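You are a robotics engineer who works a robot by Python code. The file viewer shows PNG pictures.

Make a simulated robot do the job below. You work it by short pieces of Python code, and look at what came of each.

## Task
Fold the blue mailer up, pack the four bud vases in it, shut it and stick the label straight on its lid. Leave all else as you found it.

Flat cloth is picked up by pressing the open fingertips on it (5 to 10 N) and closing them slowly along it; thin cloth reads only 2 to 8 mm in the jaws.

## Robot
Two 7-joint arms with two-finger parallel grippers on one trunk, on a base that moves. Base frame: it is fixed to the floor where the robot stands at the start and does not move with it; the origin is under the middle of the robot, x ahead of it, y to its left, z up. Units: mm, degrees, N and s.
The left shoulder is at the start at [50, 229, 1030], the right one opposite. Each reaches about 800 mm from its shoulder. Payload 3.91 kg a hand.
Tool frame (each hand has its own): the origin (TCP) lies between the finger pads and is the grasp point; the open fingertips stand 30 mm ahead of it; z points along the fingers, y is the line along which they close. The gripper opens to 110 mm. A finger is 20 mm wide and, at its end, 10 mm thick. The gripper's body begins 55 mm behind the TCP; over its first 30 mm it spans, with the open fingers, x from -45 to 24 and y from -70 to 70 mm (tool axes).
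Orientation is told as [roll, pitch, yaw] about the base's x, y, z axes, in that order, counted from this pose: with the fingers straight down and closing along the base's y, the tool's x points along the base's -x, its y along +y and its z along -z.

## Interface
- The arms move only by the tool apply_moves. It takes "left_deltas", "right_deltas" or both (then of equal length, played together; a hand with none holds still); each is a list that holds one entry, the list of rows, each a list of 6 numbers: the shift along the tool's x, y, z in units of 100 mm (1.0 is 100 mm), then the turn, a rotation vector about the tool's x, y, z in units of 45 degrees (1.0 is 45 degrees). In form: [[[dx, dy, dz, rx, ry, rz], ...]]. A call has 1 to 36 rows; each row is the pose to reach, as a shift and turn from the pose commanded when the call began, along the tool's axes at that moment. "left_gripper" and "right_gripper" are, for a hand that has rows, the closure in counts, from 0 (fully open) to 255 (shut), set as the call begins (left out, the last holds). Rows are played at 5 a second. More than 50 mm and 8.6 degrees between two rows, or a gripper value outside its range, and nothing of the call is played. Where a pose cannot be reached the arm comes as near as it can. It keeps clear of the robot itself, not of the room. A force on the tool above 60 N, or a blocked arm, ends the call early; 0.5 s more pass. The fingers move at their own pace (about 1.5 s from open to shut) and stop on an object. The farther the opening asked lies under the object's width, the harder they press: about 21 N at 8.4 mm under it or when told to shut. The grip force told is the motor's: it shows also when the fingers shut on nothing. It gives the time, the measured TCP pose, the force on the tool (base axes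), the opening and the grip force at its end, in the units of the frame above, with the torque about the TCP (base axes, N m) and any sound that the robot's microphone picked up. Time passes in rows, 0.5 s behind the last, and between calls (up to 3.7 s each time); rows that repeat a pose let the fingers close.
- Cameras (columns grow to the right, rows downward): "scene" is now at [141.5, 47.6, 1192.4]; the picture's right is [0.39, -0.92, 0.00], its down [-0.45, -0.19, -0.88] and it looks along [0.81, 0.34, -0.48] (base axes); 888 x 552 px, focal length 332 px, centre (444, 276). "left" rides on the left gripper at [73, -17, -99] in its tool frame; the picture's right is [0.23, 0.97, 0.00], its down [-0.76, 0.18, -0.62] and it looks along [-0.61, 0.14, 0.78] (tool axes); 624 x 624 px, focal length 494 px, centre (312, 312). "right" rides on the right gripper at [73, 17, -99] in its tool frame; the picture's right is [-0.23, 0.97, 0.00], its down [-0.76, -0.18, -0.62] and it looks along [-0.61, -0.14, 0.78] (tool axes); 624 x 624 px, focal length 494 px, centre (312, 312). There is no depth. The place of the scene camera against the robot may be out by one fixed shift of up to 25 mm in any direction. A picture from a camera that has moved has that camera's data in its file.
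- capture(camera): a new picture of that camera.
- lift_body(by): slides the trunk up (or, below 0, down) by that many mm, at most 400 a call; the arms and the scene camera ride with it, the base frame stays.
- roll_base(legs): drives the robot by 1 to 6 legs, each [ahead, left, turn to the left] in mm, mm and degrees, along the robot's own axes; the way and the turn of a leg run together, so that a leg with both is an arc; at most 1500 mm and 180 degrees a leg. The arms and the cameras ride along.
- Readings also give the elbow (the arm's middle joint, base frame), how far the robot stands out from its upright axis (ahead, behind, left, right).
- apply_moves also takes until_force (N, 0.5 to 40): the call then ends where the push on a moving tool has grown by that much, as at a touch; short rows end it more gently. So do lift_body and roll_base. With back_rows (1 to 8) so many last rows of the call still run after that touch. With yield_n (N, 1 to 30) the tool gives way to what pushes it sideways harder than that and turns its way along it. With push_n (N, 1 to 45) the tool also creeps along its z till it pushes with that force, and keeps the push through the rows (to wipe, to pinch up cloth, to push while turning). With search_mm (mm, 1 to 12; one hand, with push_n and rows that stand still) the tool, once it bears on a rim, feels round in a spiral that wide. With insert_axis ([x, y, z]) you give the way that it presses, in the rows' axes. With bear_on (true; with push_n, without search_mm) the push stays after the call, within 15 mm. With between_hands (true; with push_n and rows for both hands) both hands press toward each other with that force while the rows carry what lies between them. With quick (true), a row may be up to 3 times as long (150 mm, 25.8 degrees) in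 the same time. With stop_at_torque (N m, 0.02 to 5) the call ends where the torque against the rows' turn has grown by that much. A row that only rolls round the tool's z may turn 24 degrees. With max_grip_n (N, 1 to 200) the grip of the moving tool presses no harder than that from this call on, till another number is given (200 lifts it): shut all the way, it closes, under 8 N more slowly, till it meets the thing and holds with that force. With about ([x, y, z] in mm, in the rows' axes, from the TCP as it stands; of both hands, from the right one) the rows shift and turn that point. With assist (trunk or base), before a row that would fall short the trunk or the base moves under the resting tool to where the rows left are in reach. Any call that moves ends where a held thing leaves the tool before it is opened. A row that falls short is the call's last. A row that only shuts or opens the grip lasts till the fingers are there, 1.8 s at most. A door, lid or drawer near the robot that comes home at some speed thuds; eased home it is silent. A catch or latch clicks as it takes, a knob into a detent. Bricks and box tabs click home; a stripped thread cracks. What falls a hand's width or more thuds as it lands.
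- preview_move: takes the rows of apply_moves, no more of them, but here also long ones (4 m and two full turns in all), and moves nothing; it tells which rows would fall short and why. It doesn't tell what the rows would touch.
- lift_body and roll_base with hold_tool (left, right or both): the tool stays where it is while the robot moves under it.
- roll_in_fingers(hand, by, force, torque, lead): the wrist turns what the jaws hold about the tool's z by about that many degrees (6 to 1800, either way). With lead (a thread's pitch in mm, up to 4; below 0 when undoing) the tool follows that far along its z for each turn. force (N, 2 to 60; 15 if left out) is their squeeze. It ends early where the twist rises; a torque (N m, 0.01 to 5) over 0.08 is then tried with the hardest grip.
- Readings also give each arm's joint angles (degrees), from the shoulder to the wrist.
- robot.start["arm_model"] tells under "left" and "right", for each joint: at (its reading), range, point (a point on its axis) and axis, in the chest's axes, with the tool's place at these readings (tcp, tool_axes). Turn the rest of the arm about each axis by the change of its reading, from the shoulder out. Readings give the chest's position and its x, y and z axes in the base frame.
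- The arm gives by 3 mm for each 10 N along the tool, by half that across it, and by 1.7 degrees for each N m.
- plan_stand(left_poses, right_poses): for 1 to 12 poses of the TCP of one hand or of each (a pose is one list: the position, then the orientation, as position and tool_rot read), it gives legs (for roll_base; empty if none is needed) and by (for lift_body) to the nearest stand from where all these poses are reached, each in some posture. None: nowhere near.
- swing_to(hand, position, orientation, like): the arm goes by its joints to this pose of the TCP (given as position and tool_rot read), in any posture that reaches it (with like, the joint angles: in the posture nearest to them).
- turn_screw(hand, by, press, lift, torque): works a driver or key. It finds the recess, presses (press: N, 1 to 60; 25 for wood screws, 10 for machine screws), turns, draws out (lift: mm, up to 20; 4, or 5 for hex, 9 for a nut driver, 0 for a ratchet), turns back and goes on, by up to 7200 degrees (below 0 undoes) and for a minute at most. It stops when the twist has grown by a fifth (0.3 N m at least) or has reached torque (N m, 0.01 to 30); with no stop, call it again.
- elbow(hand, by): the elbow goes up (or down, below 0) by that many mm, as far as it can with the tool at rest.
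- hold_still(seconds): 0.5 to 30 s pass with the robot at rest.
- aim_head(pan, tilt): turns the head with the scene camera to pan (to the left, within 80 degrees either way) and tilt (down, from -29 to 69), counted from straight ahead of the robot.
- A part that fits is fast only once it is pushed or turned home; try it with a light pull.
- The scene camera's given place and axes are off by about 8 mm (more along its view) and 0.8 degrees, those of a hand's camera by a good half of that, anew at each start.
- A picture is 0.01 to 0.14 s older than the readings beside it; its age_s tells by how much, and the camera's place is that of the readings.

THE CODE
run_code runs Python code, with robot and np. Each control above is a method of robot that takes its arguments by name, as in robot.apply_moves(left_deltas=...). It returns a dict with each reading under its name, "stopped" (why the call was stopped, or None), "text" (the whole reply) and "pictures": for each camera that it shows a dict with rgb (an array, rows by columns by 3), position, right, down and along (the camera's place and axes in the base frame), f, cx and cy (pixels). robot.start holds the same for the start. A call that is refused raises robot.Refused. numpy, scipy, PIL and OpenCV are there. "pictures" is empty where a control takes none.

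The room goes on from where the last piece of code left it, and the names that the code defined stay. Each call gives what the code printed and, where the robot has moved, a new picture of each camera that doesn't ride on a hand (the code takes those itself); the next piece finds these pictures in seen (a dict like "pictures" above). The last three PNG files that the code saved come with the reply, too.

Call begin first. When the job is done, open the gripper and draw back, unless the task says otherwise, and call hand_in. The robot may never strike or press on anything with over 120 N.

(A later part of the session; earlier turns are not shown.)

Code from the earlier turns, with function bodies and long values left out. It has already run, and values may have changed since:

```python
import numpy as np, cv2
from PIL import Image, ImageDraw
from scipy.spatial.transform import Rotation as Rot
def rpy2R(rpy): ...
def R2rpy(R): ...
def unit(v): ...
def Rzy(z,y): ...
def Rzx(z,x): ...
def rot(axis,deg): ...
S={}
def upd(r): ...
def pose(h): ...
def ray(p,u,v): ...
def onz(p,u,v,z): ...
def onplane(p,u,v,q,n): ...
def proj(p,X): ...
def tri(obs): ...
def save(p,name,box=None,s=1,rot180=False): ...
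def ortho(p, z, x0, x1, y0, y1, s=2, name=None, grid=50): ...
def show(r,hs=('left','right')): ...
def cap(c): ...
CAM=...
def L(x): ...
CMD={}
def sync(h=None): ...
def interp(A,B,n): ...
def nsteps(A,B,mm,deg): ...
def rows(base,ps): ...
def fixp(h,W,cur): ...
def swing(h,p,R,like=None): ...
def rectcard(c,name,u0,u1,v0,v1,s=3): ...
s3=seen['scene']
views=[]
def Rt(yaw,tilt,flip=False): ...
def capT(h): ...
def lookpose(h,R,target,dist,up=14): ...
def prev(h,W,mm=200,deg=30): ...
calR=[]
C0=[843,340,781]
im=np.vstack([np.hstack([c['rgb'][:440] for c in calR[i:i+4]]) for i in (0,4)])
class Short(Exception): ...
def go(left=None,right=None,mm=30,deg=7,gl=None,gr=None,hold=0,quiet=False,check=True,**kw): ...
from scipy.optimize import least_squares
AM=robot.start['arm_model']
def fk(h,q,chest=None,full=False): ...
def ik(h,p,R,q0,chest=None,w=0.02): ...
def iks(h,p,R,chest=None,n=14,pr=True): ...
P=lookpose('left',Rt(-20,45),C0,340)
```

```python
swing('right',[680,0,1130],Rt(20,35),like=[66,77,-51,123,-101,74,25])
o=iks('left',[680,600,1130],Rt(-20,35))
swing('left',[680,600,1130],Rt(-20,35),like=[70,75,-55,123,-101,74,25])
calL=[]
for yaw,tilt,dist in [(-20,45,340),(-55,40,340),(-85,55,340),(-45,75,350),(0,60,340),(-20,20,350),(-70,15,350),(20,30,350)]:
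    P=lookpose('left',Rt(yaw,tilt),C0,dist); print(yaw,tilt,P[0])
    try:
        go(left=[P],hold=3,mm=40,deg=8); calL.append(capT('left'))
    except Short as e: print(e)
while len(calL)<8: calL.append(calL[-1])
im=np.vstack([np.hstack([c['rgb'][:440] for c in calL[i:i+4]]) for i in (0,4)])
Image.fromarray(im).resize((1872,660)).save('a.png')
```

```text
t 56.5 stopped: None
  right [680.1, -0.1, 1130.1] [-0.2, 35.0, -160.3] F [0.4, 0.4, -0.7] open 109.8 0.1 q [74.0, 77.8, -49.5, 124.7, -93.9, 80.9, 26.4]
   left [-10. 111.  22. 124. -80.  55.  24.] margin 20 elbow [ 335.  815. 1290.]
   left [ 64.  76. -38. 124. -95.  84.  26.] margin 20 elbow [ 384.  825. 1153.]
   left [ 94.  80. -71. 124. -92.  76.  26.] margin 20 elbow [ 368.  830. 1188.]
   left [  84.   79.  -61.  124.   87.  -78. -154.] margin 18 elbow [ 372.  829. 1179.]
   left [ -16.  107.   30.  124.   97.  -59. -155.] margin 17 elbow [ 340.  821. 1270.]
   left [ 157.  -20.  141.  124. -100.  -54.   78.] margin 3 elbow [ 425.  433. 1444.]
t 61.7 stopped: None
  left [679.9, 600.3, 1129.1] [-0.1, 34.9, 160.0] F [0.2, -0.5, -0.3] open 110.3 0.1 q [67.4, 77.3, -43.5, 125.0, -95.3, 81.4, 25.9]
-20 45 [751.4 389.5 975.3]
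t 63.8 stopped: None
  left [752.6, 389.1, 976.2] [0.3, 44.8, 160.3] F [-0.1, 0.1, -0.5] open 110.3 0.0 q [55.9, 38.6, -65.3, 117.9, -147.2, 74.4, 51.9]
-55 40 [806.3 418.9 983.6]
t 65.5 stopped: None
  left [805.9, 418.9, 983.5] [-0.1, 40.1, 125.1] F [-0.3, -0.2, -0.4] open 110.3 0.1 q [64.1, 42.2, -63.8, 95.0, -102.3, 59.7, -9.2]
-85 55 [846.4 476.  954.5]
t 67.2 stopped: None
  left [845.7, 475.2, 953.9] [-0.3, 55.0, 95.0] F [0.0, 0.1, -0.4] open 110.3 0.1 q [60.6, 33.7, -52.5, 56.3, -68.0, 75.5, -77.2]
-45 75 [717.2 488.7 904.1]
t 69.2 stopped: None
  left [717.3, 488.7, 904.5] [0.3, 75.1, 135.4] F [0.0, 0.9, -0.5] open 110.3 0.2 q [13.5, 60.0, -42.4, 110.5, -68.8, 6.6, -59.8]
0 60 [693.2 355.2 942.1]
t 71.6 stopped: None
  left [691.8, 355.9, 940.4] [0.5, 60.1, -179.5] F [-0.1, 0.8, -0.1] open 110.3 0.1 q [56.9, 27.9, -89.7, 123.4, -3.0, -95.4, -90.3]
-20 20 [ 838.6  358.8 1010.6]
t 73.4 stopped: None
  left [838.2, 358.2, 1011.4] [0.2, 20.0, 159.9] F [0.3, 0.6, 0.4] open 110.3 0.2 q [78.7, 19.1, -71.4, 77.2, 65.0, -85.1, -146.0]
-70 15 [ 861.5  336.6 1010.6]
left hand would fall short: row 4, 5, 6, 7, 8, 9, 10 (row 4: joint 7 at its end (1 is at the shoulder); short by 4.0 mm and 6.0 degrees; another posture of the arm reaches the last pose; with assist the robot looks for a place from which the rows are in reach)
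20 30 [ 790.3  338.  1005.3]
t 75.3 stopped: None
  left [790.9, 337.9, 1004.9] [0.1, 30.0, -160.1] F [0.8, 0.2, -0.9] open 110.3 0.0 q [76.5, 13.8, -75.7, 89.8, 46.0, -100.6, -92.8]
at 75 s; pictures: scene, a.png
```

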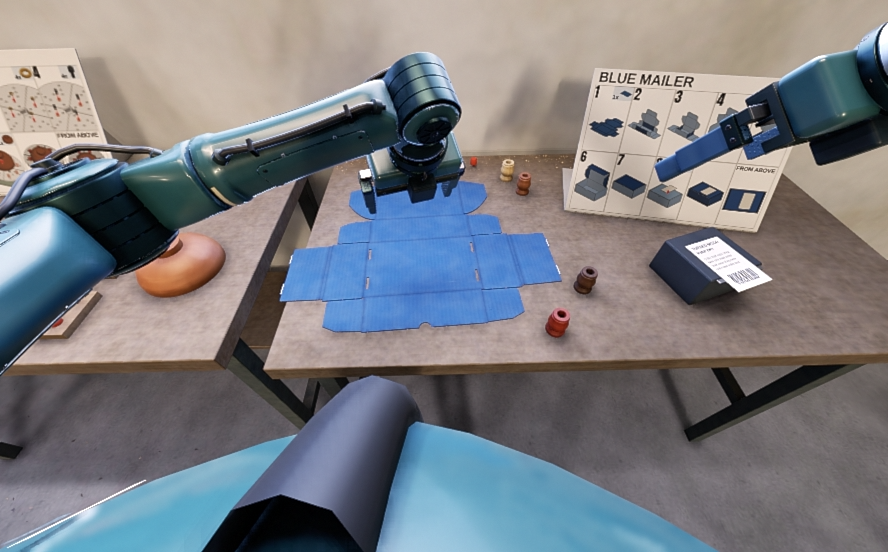

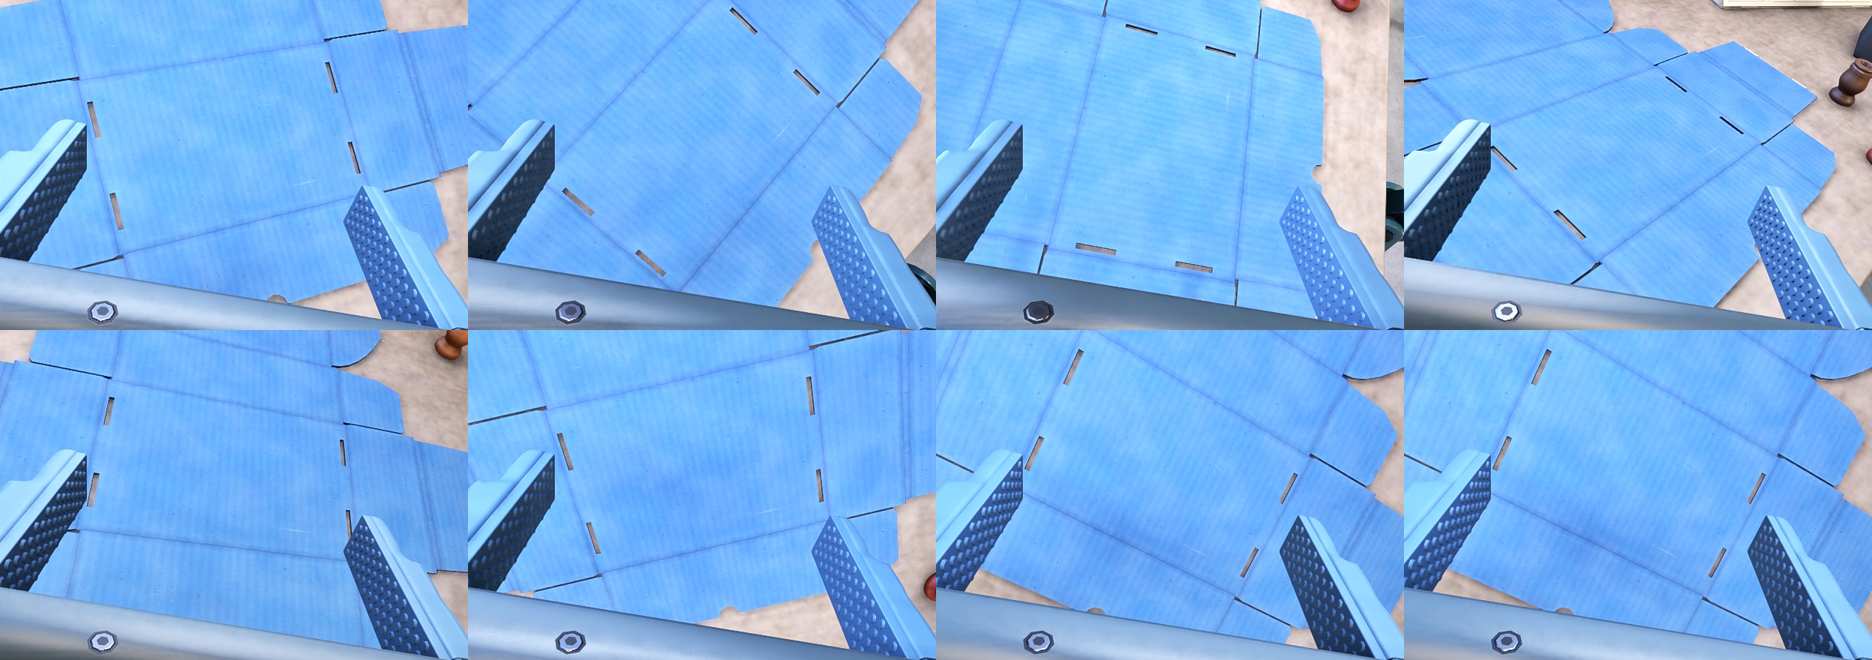

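```python
from scipy import ndimage as ndi
SL0=np.array([[893.3,231.1,781],[811.2,224.3,781],[873.9,455,781],[792.8,448.1,781]])
def slotdet(p):
    im=p['rgb'].astype(float); b=im[...,2]-im[...,0]
    out={}
    for k,X in enumerate(SL0):
        uv=proj(p,X); u,v=np.round(uv).astype(int)
        if not(30<u<594 and 25<v<400): continue
        loc=np.median(b[max(v-35,0):v+35,max(u-35,0):u+35]); m=b<loc*0.5
        lab,n=ndi.label(m); best=None
        for i in np.unique(lab[max(v-14,0):v+14,max(u-14,0):u+14]):
            if i==0: continue
            ys,xs=np.nonzero(lab==i)
            if 60<len(ys)<900:
                P=np.array([onz(p,x+.5,y+.5,781) for x,y in zip(xs,ys)]); ext=P[:,0].max()-P[:,0].min()
                if 28<ext<36 and np.ptp(P[:,1])<12: best=proj(p,P.mean(0))
        if best is not None: out[k]=best
    return out
obs=[]
for h,lst in (('right',calR+views[:3]),('left',calL[:7])):
    for p in lst:
        d=slotdet(p); print(h,{k:np.round(v-proj(p,SL0[k]),1).tolist() for k,v in d.items()})
        for k,uv in d.items(): obs.append((h,p,k,uv))
def corr(p,c):
    B=np.column_stack([p['right'],p['down'],p['along']]); U,_,Vt=np.linalg.svd(B); B=U@Vt
    q=dict(p); q['position']=np.array(p['position'])+B@c[:3]; B2=B@Rot.from_rotvec(np.radians(c[3:6])).as_matrix()
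    q['right'],q['down'],q['along']=B2.T; return q
def res(x):
    cs={'right':x[:6],'left':x[6:12]}; P=np.column_stack([x[12:20].reshape(4,2),np.full(4,x[20])])
    r=[proj(corr(p,cs[h]),P[k])-uv for h,p,k,uv in obs]
    return np.r_[np.concatenate(r),x[:3]/4,x[3:6]/.5,x[6:9]/4,x[9:12]/.5]
s=least_squares(res,np.r_[np.zeros(12),SL0[:,:2].ravel(),781],loss='soft_l1')
np.set_printoptions(precision=2)
print(s.x[:6],s.x[6:12],s.x[12:],np.sqrt(np.mean(s.fun[:-12]**2)))
print(np.sqrt(np.diag(np.linalg.inv(s.jac.T@s.jac))))
np.set_printoptions(precision=1)
```

```text
right {0: [-1.2, 0.3], 2: [-1.5, 0.5], 3: [-2.6, -0.1]}
right {1: [-1.7, 0.2], 2: [-1.3, 0.9], 3: [-1.4, 0.4]}
right {1: [1.0, -0.7], 2: [-0.4, -1.1], 3: [-0.5, -0.7]}
right {0: [-2.0, 1.7], 1: [-1.7, 1.2], 2: [-0.3, 0.9], 3: [-0.2, 0.9]}
right {0: [-3.3, 0.2], 3: [-2.7, -0.2]}
right {0: [-0.3, -1.8], 1: [-1.2, -2.8], 2: [-0.8, -0.4], 3: [-2.3, -0.9]}
right {0: [-1.2, -0.1], 2: [-3.4, 0.3], 3: [-3.4, 0.5]}
right {1: [0.1, 0.2], 2: [-1.4, 0.1], 3: [-1.0, -0.2]}
right {0: [-1.0, -0.2], 1: [-1.5, -1.3], 2: [-0.0, -0.7]}
right {0: [0.5, 2.2], 1: [0.3, 1.7], 2: [0.1, 2.2], 3: [-0.4, 1.9]}
right {2: [0.1, -0.7], 3: [-0.1, -0.6]}
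left {0: [-8.5, 1.5], 1: [-10.2, -2.0], 2: [-2.0, -4.2], 3: [-3.8, -7.0]}
left {0: [-5.2, -0.6], 1: [-8.0, -2.5], 2: [-2.2, -8.0], 3: [-4.8, -9.0]}
left {0: [-6.4, -0.1], 1: [-9.6, 0.2], 2: [-8.0, -8.8], 3: [-11.3, -8.1]}
left {3: [-4.6, -5.9]}
left {0: [-7.5, 0.6], 1: [-8.8, -4.9], 2: [-0.8, -2.5], 3: [-1.2, -5.4]}
left {0: [-6.2, 0.4], 1: [-6.9, -3.3], 2: [0.4, -4.9], 3: [-1.3, -6.2]}
left {0: [-6.9, 2.0], 1: [-5.2, -1.5], 2: [1.0, 2.5], 3: [0.9, -0.9]}
[ 4.45  0.47  2.13  0.25 -0.38 -0.1 ] [ 4.69  2.77 -6.44  0.02  0.03 -0.44] [893.43 230.27 812.92 223.37 874.79 453.45 793.82 446.64 781.1 ] 1.063162938301544
[1.03 1.2  1.06 0.18 0.15 0.15 1.84 1.66 1.41 0.27 0.28 0.19 0.48 0.49
 0.49 0.49 0.46 0.47 0.48 0.45 0.45]
at 75 s; pictures: none, as the robot has not moved
```

```python
CC={'right':s.x[:6].copy(),'left':s.x[6:12].copy(),'scene':np.zeros(6)}
SL=np.column_stack([s.x[12:20].reshape(4,2),np.full(4,s.x[20])])
def cap(h):
    r=robot.capture(camera=h); p=corr(r['pictures'][h],CC[h]); return p
calRc=[corr(p,CC['right']) for p in calR+views]; calLc=[corr(p,CC['left']) for p in calL[:7]]
go(left=[(np.array([740,480,1100.]),Rt(-20,35))])
swing('left',[760,480,1080],Rt(-45,20),like=[67,60,-50,110,-95,81,0])
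go(left=[(np.array([843,360,900.]),Rt(-45,0))],gl=255)
go(left=[[843,360,825.]],hold=2)
r=go(left=[[843,360,800.]],mm=2,until_force=3)
cl=cap('left'); save(cl,'a',s=1.5)
```

```text
t 77.0 stopped: None
  left [739.5, 481.2, 1099.7] [0.1, 35.1, 159.8] F [0.9, 0.2, 0.1] open 110.3 0.0 q [78.2, 52.9, -62.0, 118.4, 68.9, -83.4, -138.8]
t 81.6 stopped: None
  left [759.8, 480.1, 1079.6] [0.1, 19.9, 134.8] F [0.1, -0.3, -0.7] open 110.3 0.0 q [83.1, 46.0, -66.2, 99.7, -94.1, 89.6, 6.8]
t 83.6 stopped: None
  left [842.2, 360.6, 899.3] [0.1, 0.1, 134.8] F [-0.5, -1.1, 0.1] open 0.0 16.1 q [77.1, 5.5, -81.4, 46.3, -104.2, 86.3, -5.0]
t 84.8 stopped: None
  left [842.5, 359.5, 827.0] [0.0, 0.1, 134.7] F [0.0, -0.8, 1.1] open 0.0 15.9 q [71.1, 1.1, -83.5, 36.0, -106.1, 78.1, -9.8]
  >> ["stopped in row 9 (left hand): the force on the tool changed by as much as was asked; the commanded pose now lies on the row's line, as far along as the tool got"]
t 87.0 stopped: stopped in row 9 (left hand): the force on the tool changed by as much as was asked; the commanded pose now lies on the row's line, as far along as the tool got
  left [843.4, 360.3, 812.0] [0.0, 0.2, 134.8] F [0.2, -0.2, 1.1] open 0.0 16.2 q [70.2, -0.1, -83.8, 33.2, -106.2, 76.7, -11.2]
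at 87 s; pictures: scene, a.png
```

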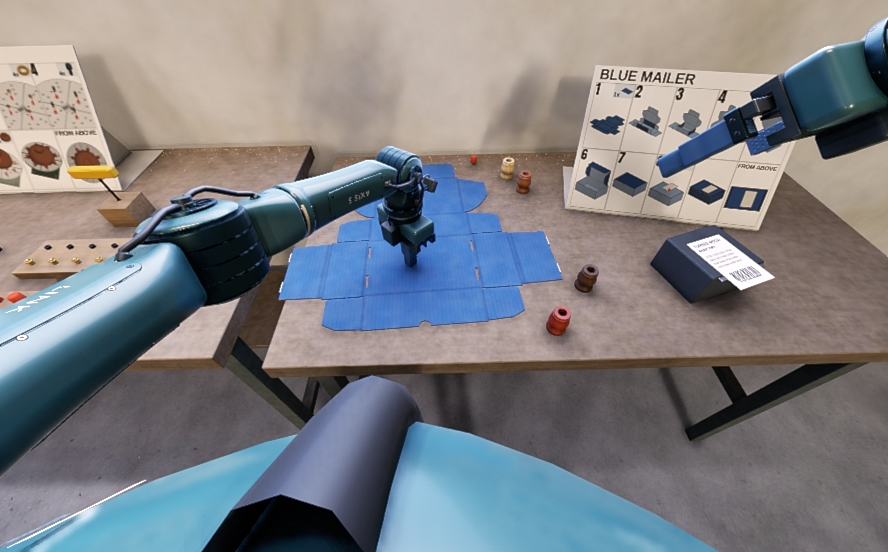

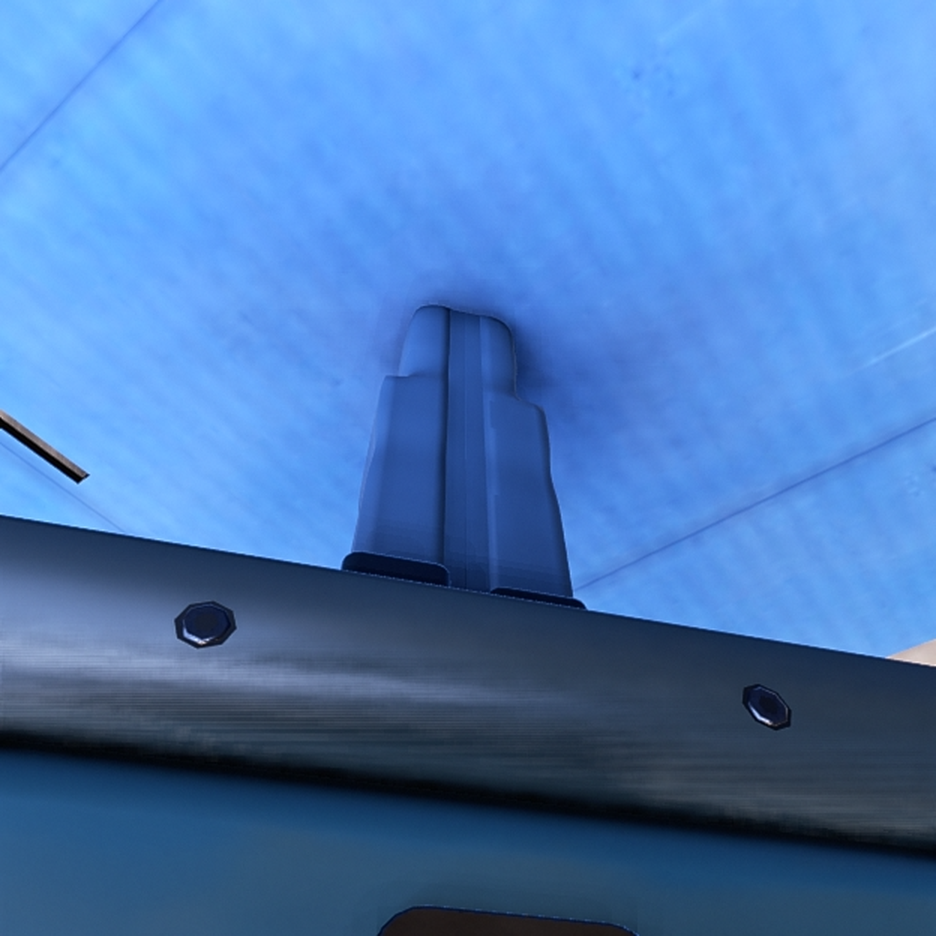

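```python
go(left=[[843,360,900.]])
ZB=781.5
ims=[ortho(p,ZB,670,800,120,540,s=3,grid=20) for p in (calRc[5],calRc[6],calRc[8])]
I=Image.new('RGB',(ims[0].width,ims[0].height*3))
for i,m in enumerate(ims): I.paste(m,(0,i*m.height))
I.save('a.png')
save(calRc[5],'b',(100,220,624,440),3)
```

```text
t 88.2 stopped: None
  left [841.3, 359.9, 901.3] [0.0, 0.3, 134.8] F [-0.3, 0.6, -0.3] open 0.0 16.4 q [77.4, 6.0, -82.0, 47.1, -103.7, 86.1, -4.5]
at 88 s; pictures: scene, a.png, b.png
```

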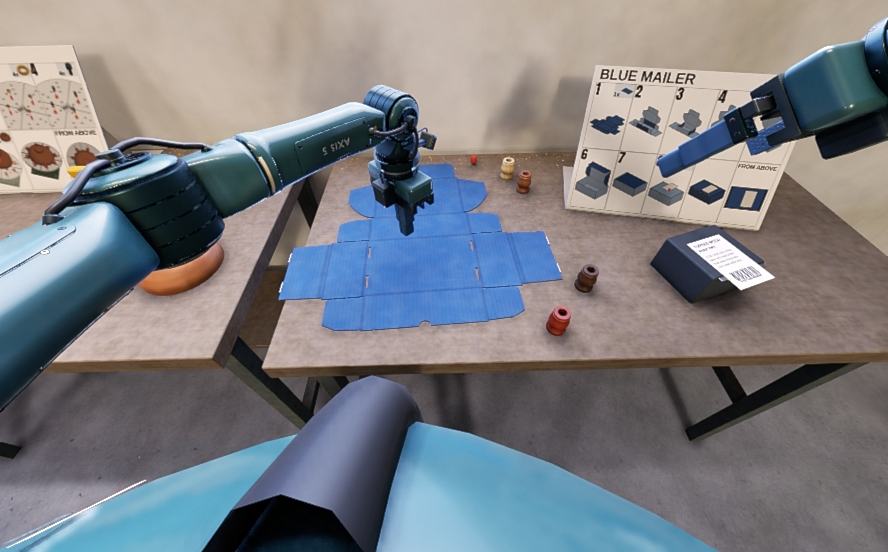

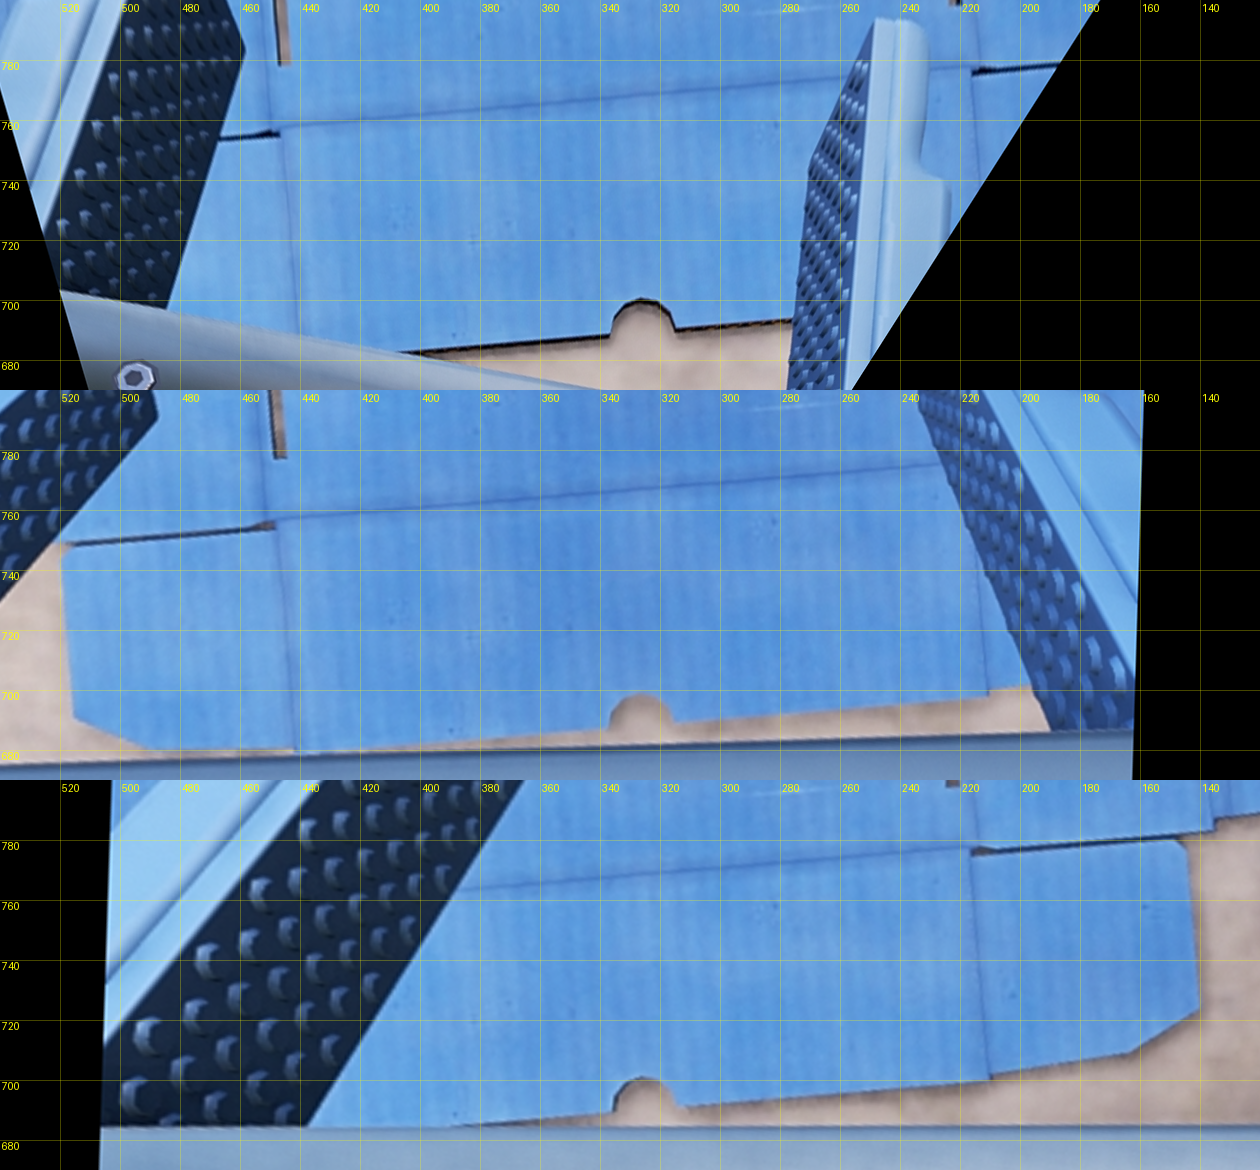

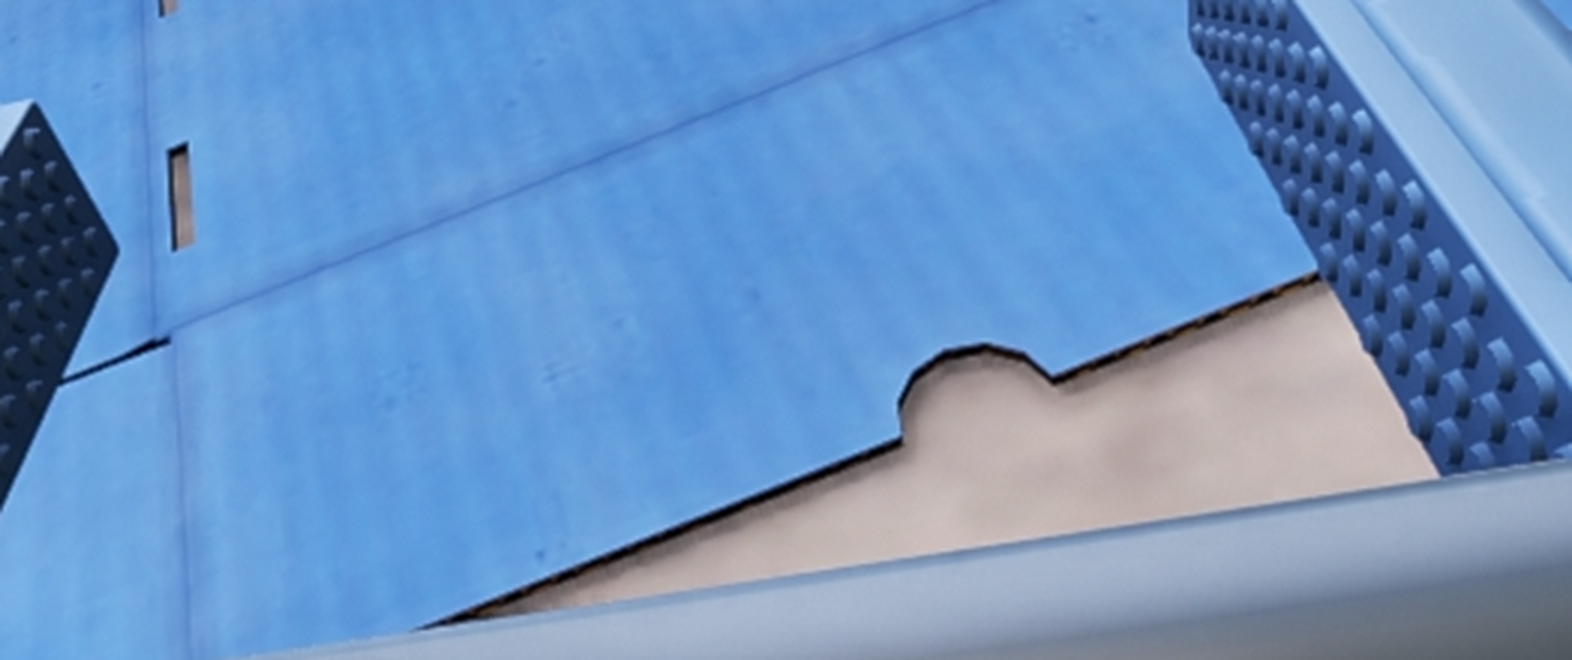

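```python
BOX=dict(o=np.array([*SL[:,:2].mean(0),ZB]),yaw=4.8)
def Bx(p): return BOX['o']+np.array(p,float)@rot([0,0,1],BOX['yaw']).T
def Bi(p): return (np.array(p,float)-BOX['o'])@rot([0,0,1],BOX['yaw'])
def BR(R): return rot([0,0,1],BOX['yaw'])@R
def tobox(p):
    q=dict(p); M=rot([0,0,1],BOX['yaw']); q['position']=Bi(p['position'])
    for k in ('right','down','along'): q[k]=np.array(p[k])@M
    return q
ortho(tobox(calRc[8]),0,-170,180,-300,20,s=3.5,name='a',grid=20)
ortho(tobox(calRc[11]),0,60,400,-200,200,s=3.2,name='b',grid=20)
ortho(tobox(calRc[10]),0,-170,180,-20,300,s=3.5,name='c',grid=20)
print(Bi(SL))
```

```text
[[  40.5 -111.9   -0.4]
 [ -40.3 -112.1   -0.4]
 [  40.6  112.    -0.4]
 [ -40.7  112.    -0.4]]
at 88 s; pictures: a.png, b.png, c.png
```

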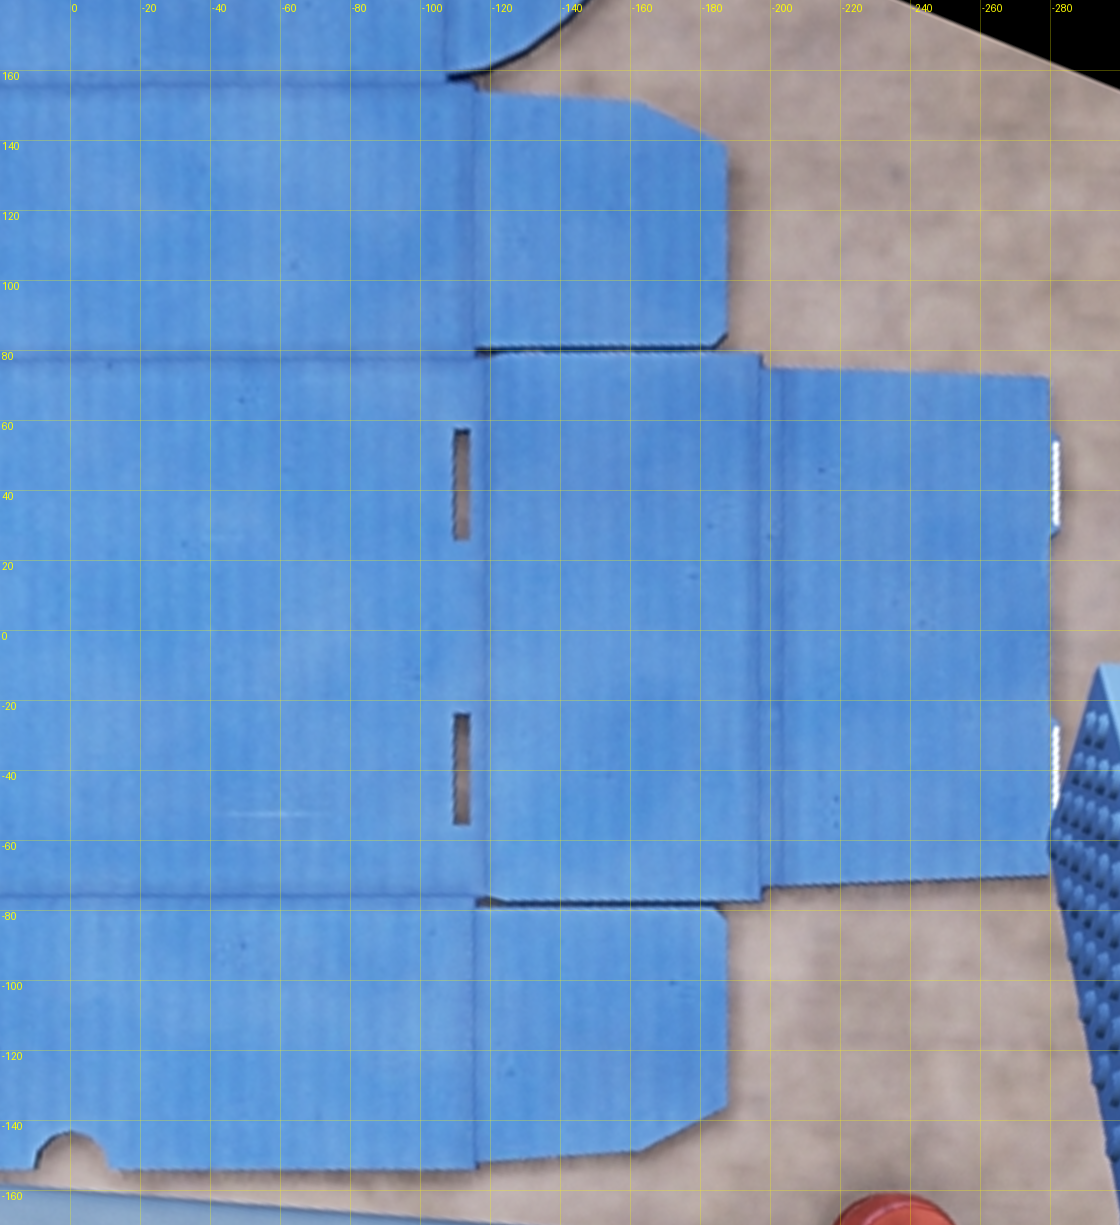

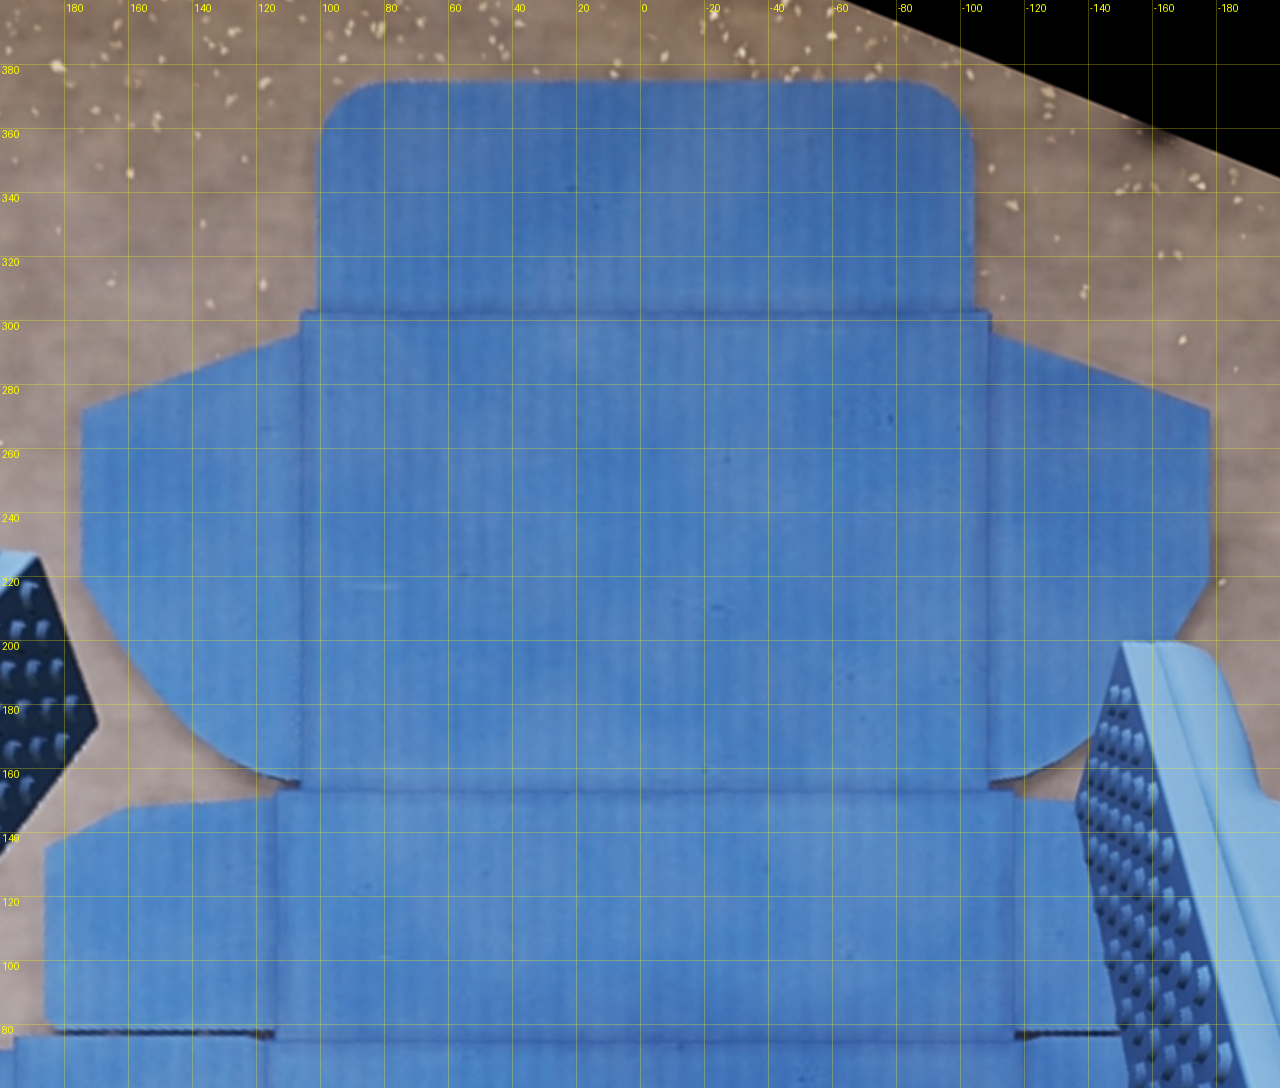

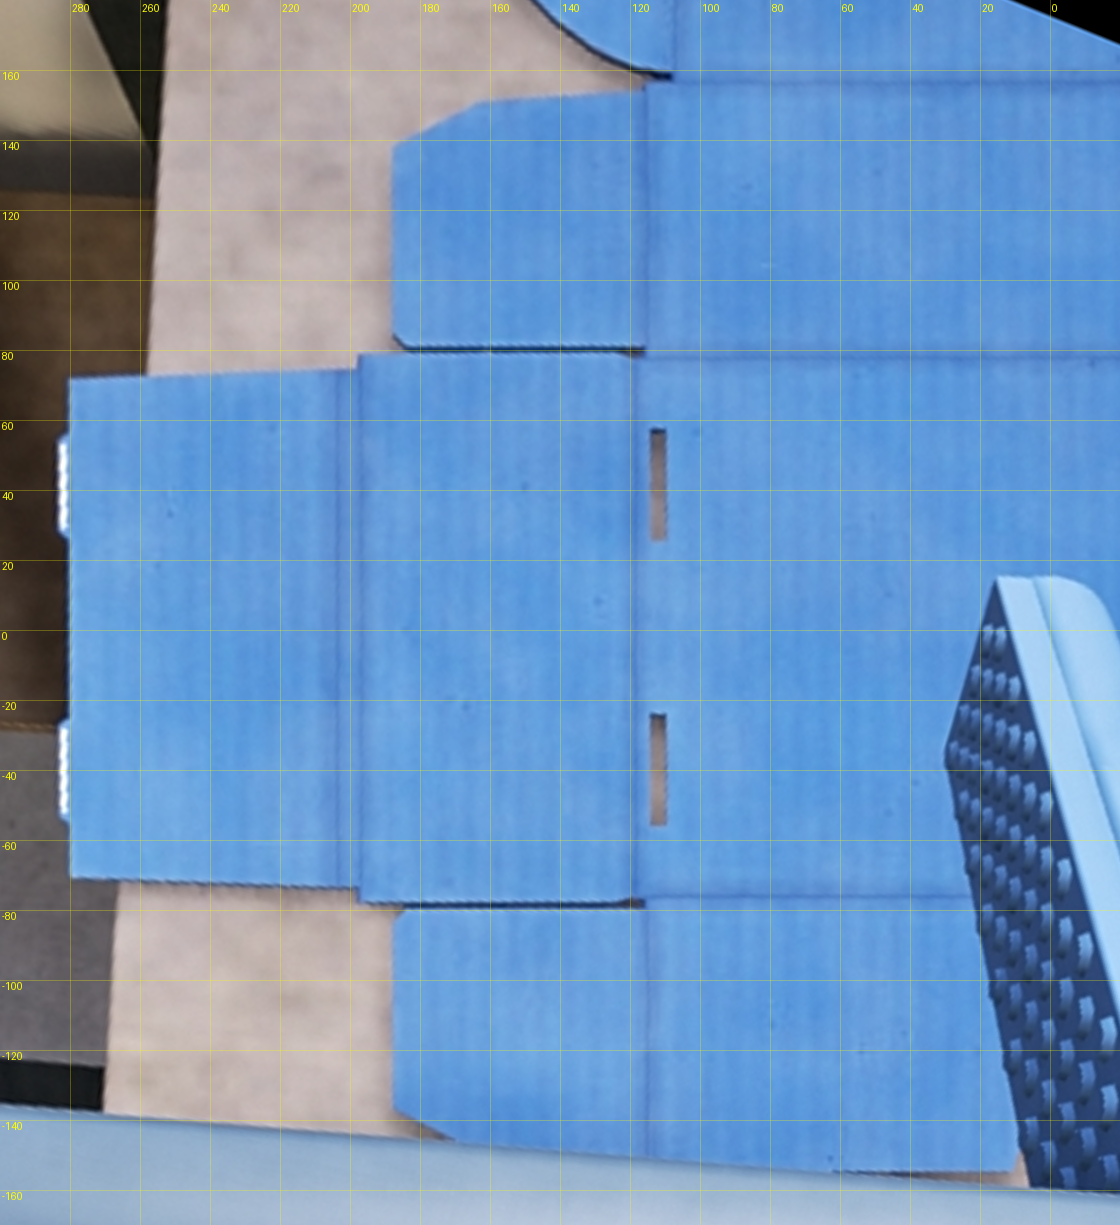

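```python
src2=r'''
def mir(P): return [(x,-y) for x,y in P][::-1]
earF=[(-80,115.5),(-80,184),(-84,188),(-138,188),(-150,163),(-153,115.5)]
earB=[(-x,y) for x,y in earF]
outer=[(-78.5,118.5),(78.5,118.5),(78.5,197),(-78.5,197)]
strip=[(-74,197),(74,197),(74,203.5),(-74,203.5)]
inner=[(-74,203.5),(74,203.5),(71,280),(-71,280)]
flap=[(157.5,107.5),(160,120),(167,133),(180,149),(198,163),(220,176.5),(274,176.5),(298,107.5)]
PAN={ # name:(parent, hinge point, axis, polygon)
'base':(None,None,None,[(-77,-118.5),(77,-118.5),(77,118.5),(-77,118.5)]),
'F':('base',(-77,0),(0,1),[(-77,-115.5),(-77,115.5),(-155,115.5),(-155,-115.5)]),
'B':('base',(77,0),(0,-1),[(77,-115.5),(77,115.5),(155,115.5),(155,-115.5)]),
'eFL':('F',(0,115.5),(1,0),earF),'eFR':('F',(0,-115.5),(-1,0),mir(earF)),
'eBL':('B',(0,115.5),(1,0),earB),'eBR':('B',(0,-115.5),(-1,0),mir(earB)),
'oL':('base',(0,118.5),(1,0),outer),'sL':('oL',(0,197),(1,0),strip),'iL':('sL',(0,203.5),(1,0),inner),
'oR':('base',(0,-118.5),(-1,0),mir(outer)),'sR':('oR',(0,-197),(-1,0),mir(strip)),'iR':('sR',(0,-203.5),(-1,0),mir(inner)),
'lid':('B',(155,0),(0,-1),[(155,-107.5),(304.5,-107.5),(304.5,107.5),(155,107.5)]),
'fL':('lid',(0,107.5),(1,0),flap),'fR':('lid',(0,-107.5),(-1,0),mir(flap)),
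'T':('lid',(304.5,0),(0,-1),[(304.5,-102.5),(356,-102.5),(370,-97),(376.5,-82),(376.5,82),(370,97),(356,102.5),(304.5,102.5)])}
def ptf(n,A):
    par,hp,ax,_=PAN[n]
    if par is None: return np.eye(3),np.zeros(3)
    R,t=ptf(par,A); c=np.array([*hp,-1.]); Ri=rot([*ax,0],A.get(n,0))
    return R@Ri,t+R@(c-Ri@c)
def ppt(n,xy,A=None,z=-1.):
    R,t=ptf(n,ANG if A is None else A); xy=np.atleast_2d(np.array(xy,float))
    P=np.column_stack([xy,np.full(len(xy),z)])@R.T+t
    return P if len(P)>1 else P[0]
def overlay(p,name,A=None,box=None,s=2,only=None,extra=None):
    im=Image.fromarray(p['rgb']); im=im.resize((int(im.width*s),int(im.height*s)),Image.LANCZOS); d=ImageDraw.Draw(im)
    for n in (only or PAN):
        P=Bx(ppt(n,PAN[n][3],A))
        if ((P-p['position'])@p['along']).min()<10: continue
        uv=proj(p,P)*s; d.line([tuple(x) for x in uv]+[tuple(uv[0])],fill=(255,255,0),width=1)
    if extra is not None:
        for X in extra:
            u,v=proj(p,X)*s; d.ellipse([u-3,v-3,u+3,v+3],outline=(255,0,0))
    if box: im=im.crop([int(b*s) for b in box])
    im.save(name+'.png')
def boxpts(x,y,z,st=8):
    g=[np.linspace(a,b,max(2,int(abs(b-a)/st)+2)) for a,b in (x,y,z)]
    P=np.stack(np.meshgrid(*g,indexing='ij'),-1); m=np.ones(P.shape[:3],bool); m[1:-1,1:-1,1:-1]=False
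    return P[m]
def handpts(h,op=0):
    o=op/2; sg=-1 if h=='left' else 1
    f=[boxpts((-10,10),(s*o,s*(o+10)),(5,30),4) for s in(1,-1)]+[boxpts((-10,10),(s*o,s*(o+15)),(-55,5),5) for s in (1,-1)]
    b=[boxpts((-45,24),(-70,70),(-85,-55)),boxpts((-45,38),(-68,68),(-125,-85)),boxpts((45,105),(sg*17-28,sg*17+28),(-140,-85))]
    th=np.linspace(0,2*np.pi,24,endpoint=False)
    w=np.array([[50*np.cos(t),50*np.sin(t),z] for t in th for z in np.arange(-240,-120,12)])
    return np.vstack(f),np.vstack(b+[w])
def pdist(P,n,A):
    from matplotlib.path import Path
    R,t=ptf(n,A); Q=(P-t)@R; poly=np.array(PAN[n][3],float)
    d=np.full(len(Q),1e9)
    for a,b in zip(poly,np.roll(poly,-1,0)):
        u=np.clip((Q[:,:2]-a)@(b-a)/((b-a)@(b-a)),0,1); d=np.minimum(d,np.linalg.norm(Q[:,:2]-a-u[:,None]*(b-a),axis=1))
    d[Path(poly).contains_points(Q[:,:2])]=0
    return np.hypot(d,Q[:,2]+1).min()-1
def pdist(P,n,A):
    R,t=ptf(n,A); Q=(P-t)@R; poly=np.array(PAN[n][3],float)
    d=np.full(len(Q),1e9); cr=[]
    for a,b in zip(poly,np.roll(poly,-1,0)):
        w=Q[:,:2]-a; e=b-a
        u=np.clip(w@e/(e@e),0,1); d=np.minimum(d,np.linalg.norm(w-u[:,None]*e,axis=1)); cr.append(e[0]*w[:,1]-e[1]*w[:,0])
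    cr=np.array(cr); d[(cr>=0).all(0)|(cr<=0).all(0)]=0
    return np.hypot(d,Q[:,2]+1).min()-1
def clear(h,P,A=None,op=0,other=None,oop=0,lim=15):
    from scipy.spatial import cKDTree
    A=ANG if A is None else A
    f,b=handpts(h,op); f=f@P[1].T+P[0]; b=b@P[1].T+P[0]; fb,bb=Bi(f),Bi(b); out={}
    for n in PAN:
        d=pdist(fb,n,A)
        if d<lim*0.5: out['f:'+n]=round(d,1)
        d=pdist(bb,n,A)
        if d<lim: out['BODY:'+n]=round(d,1)
    out['zf']=round(fb[:,2].min(),1); out['zb']=round(bb[:,2].min())
    if other is not None:
        o=np.vstack(handpts('left' if h=='right' else 'right',oop))@other[1].T+other[0]
        out['hands']=round(cKDTree(o).query(np.vstack([f,b]))[0].min())
    return {k:float(v) for k,v in out.items()}
def TP(tip,R,off=(0,0,30)):
    """pose (world) from a box-frame point and box-frame orientation; off = tool point"""
    Rw=BR(R); return (Bx(tip)-Rw@np.array(off,float),Rw)
'''
open('lib2.py','w').write(src2); exec(src2); ANG={}
go(left=[(np.array([760,520,1050.]),Rt(-50,20))],right=[(np.array([680,80,1100.]),Rt(20,30))])
r=upd(robot.roll_base(legs=[[45,35,0]])); print(r['text'])
r=upd(robot.lift_body(by=-90)); sync(); show(r)
```

```text
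t 90.2 stopped: None
  left [758.7, 518.9, 1051.8] [0.0, 20.0, 130.1] F [-0.2, 0.3, -0.3] open 0.0 16.7 q [79.8, 52.2, -67.3, 99.7, -92.4, 85.5, -4.0]
  right [680.9, 81.2, 1100.2] [0.0, 30.1, -160.1] F [0.0, 0.3, 1.2] open 109.8 0.0 q [69.9, 59.6, -48.0, 127.4, -104.1, 93.3, 40.3]
clock: 91.6
left_position: [802.2, 553.8, 1051.0]
left_tool_rot: [0.0, 20.0, 130.1]
left_force: [-0.2, -0.3, 0.4]
left_ft_torque: [0.01, 0.02, 0.01]
left_opening: 0.0
left_grasp_force: 16.3
left_joint angles: [79.9, 52.1, -67.3, 99.6, -92.4, 85.6, -4.0]
left_elbow: [543.5, 799.0, 1150.3]
right_position: [724.0, 115.6, 1100.8]
right_tool_rot: [0.1, 29.9, -160.2]
right_force: [0.2, 0.1, 0.3]
right_ft_torque: [0.0, -0.02, 0.02]
right_opening: 109.8
right_grasp_force: 0.1
right_joint angles: [69.8, 59.6, -48.0, 127.5, -104.1, 93.3, 40.4]
right_elbow: [503.7, -159.2, 1135.8]
trunk travel left (down, up): [-400.0, 103.0]
robot x, y, heading: [292.3, 334.2, -0.1]
stands out: [568.0, 295.0, 533.0, 560.0]
chest position: [290.8, 334.1, 1179.7]
chest axes: [[1.0, -0.0001, 0.0003], [0.0001, 1.0, 0.0002], [-0.0003, -0.0002, 1.0]]
head pan, tilt: [0.1, 50.0]
t 93.3 stopped: None
  left [802.2, 553.8, 962.3] [0.0, 20.0, 130.2] F [0.7, -0.2, -0.3] open 0.0 16.4 q [79.3, 52.0, -66.9, 99.6, -92.7, 85.7, -4.0]
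  right [723.8, 115.7, 1011.6] [0.0, 30.1, -160.2] F [0.4, 0.2, -0.4] open 109.8 0.1 q [69.3, 59.6, -47.7, 127.5, -104.4, 93.2, 40.3]
at 93 s; pictures: scene
```

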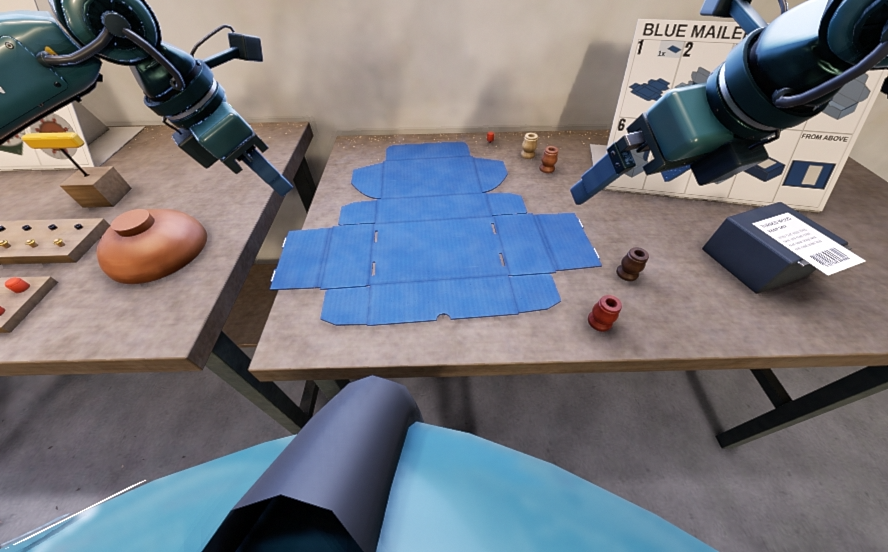

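```python
s4=seen['scene']
def bluemask(p):
    im=p['rgb'].astype(float); return (im[...,2]-im[...,0])
def edgepts(p):
    # outline samples of the flat blank with sub-pixel edge positions
    b=bluemask(p); out=[]
    segs=[((-155,-110),(-155,-20)),((-155,20),(-155,110)),((-135,188),(-86,188)),((-135,-188),(-86,-188)),((-20,280),(20,280)),((-20,-280),(20,-280)),((74,206),(71,275)),((74,-206),(71,-275)),((-74,206),(-71,275)),((-74,-206),(-71,-275)),((86,188),(135,188)),((86,-188),(135,-188)),((376.5,-80),(376.5,80)),((225,176.5),(270,176.5)),((225,-176.5),(270,-176.5)),((310,102.5),(350,102.5)),((310,-102.5),(350,-102.5))]
    for a,c in segs:
        a=Bx([*a,0]); c=Bx([*c,0]); t=proj(p,c)-proj(p,a); n=unit([-t[1],t[0]])
        for u in np.linspace(0.1,.9,5):
            X=a+(c-a)*u; uv=proj(p,X); ss=np.arange(-9,9,.1); q=uv+ss[:,None]*n
            v=ndi.map_coordinates(b,[q[:,1]-.5,q[:,0]-.5],order=1); g=np.abs(np.gradient(ndi.gaussian_filter1d(v,6)))
            out.append((X,n,q[g.argmax()]))
    return out
EP=[(p,edgepts(p)) for p in (s3,s4)]
def res(c): return np.r_[[ (proj(corr(p,c),X)-q)@n for p,E in EP for X,n,q in E],c[:3]/10,c[3:]/1]
s=least_squares(res,np.zeros(6),loss='soft_l1',f_scale=.5); print(np.round(s.x,2),np.median(np.abs(s.fun)))
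CC['scene']=s.x
overlay(corr(s4,CC['scene']),'a',box=(240,110,680,360),s=3)
HL=TP([45,75,0],Rt(-90,30),(-10,0,30)); iks('left',*HL); print(clear('left',HL))
PR=TP([-157,-50,-1.5],Rt(0,0,True),(-10,0,30)); iks('right',*PR); print(clear('right',PR,other=HL))
PR=TP([-157,-50,-1.5],Rt(0,0),(10,0,30)); iks('right',*PR); print(clear('right',PR,other=HL))
```

```text
[15.7  6.7 -1.4  0.1 -0.6  0.4] 0.13235501234823122
   left [ 75.  25. -85.  61. 104. -64. 123.] margin 48 elbow [ 622.  677. 1021.]
   left [ 70.  24. -74.  61. -85.  69. -56.] margin 46 elbow [617. 673. 998.]
   left [ 59.  19. -51.  61.  76. -80. 123.] margin 35 elbow [605. 650. 951.]
   left [ 48.   2. -12.  61.  40. -98. 112.] margin 17 elbow [587. 567. 901.]
{'f:base': 0.0, 'zf': 0.0, 'zb': 56.0}
   right [  87.   26. -104.  108.  -97.   77. -101.] margin 36 elbow [ 629.  -12. 1072.]
   right [ 72.  27. -87. 108.  73. -90.  76.] margin 25 elbow [ 614.  -18. 1005.]
{'f:F': 1.1, 'zf': -1.5, 'zb': 84.0, 'hands': 118.0}
   right [  87.   26. -103.  108.  -98.   77.   79.] margin 36 elbow [ 629.  -13. 1070.]
   right [  84.   26. -101.  108.   81.  -79. -102.] margin 36 elbow [ 627.  -15. 1060.]
{'f:F': 1.1, 'zf': -1.5, 'zb': 84.0, 'hands': 120.0}
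at 93 s; pictures: a.png
```

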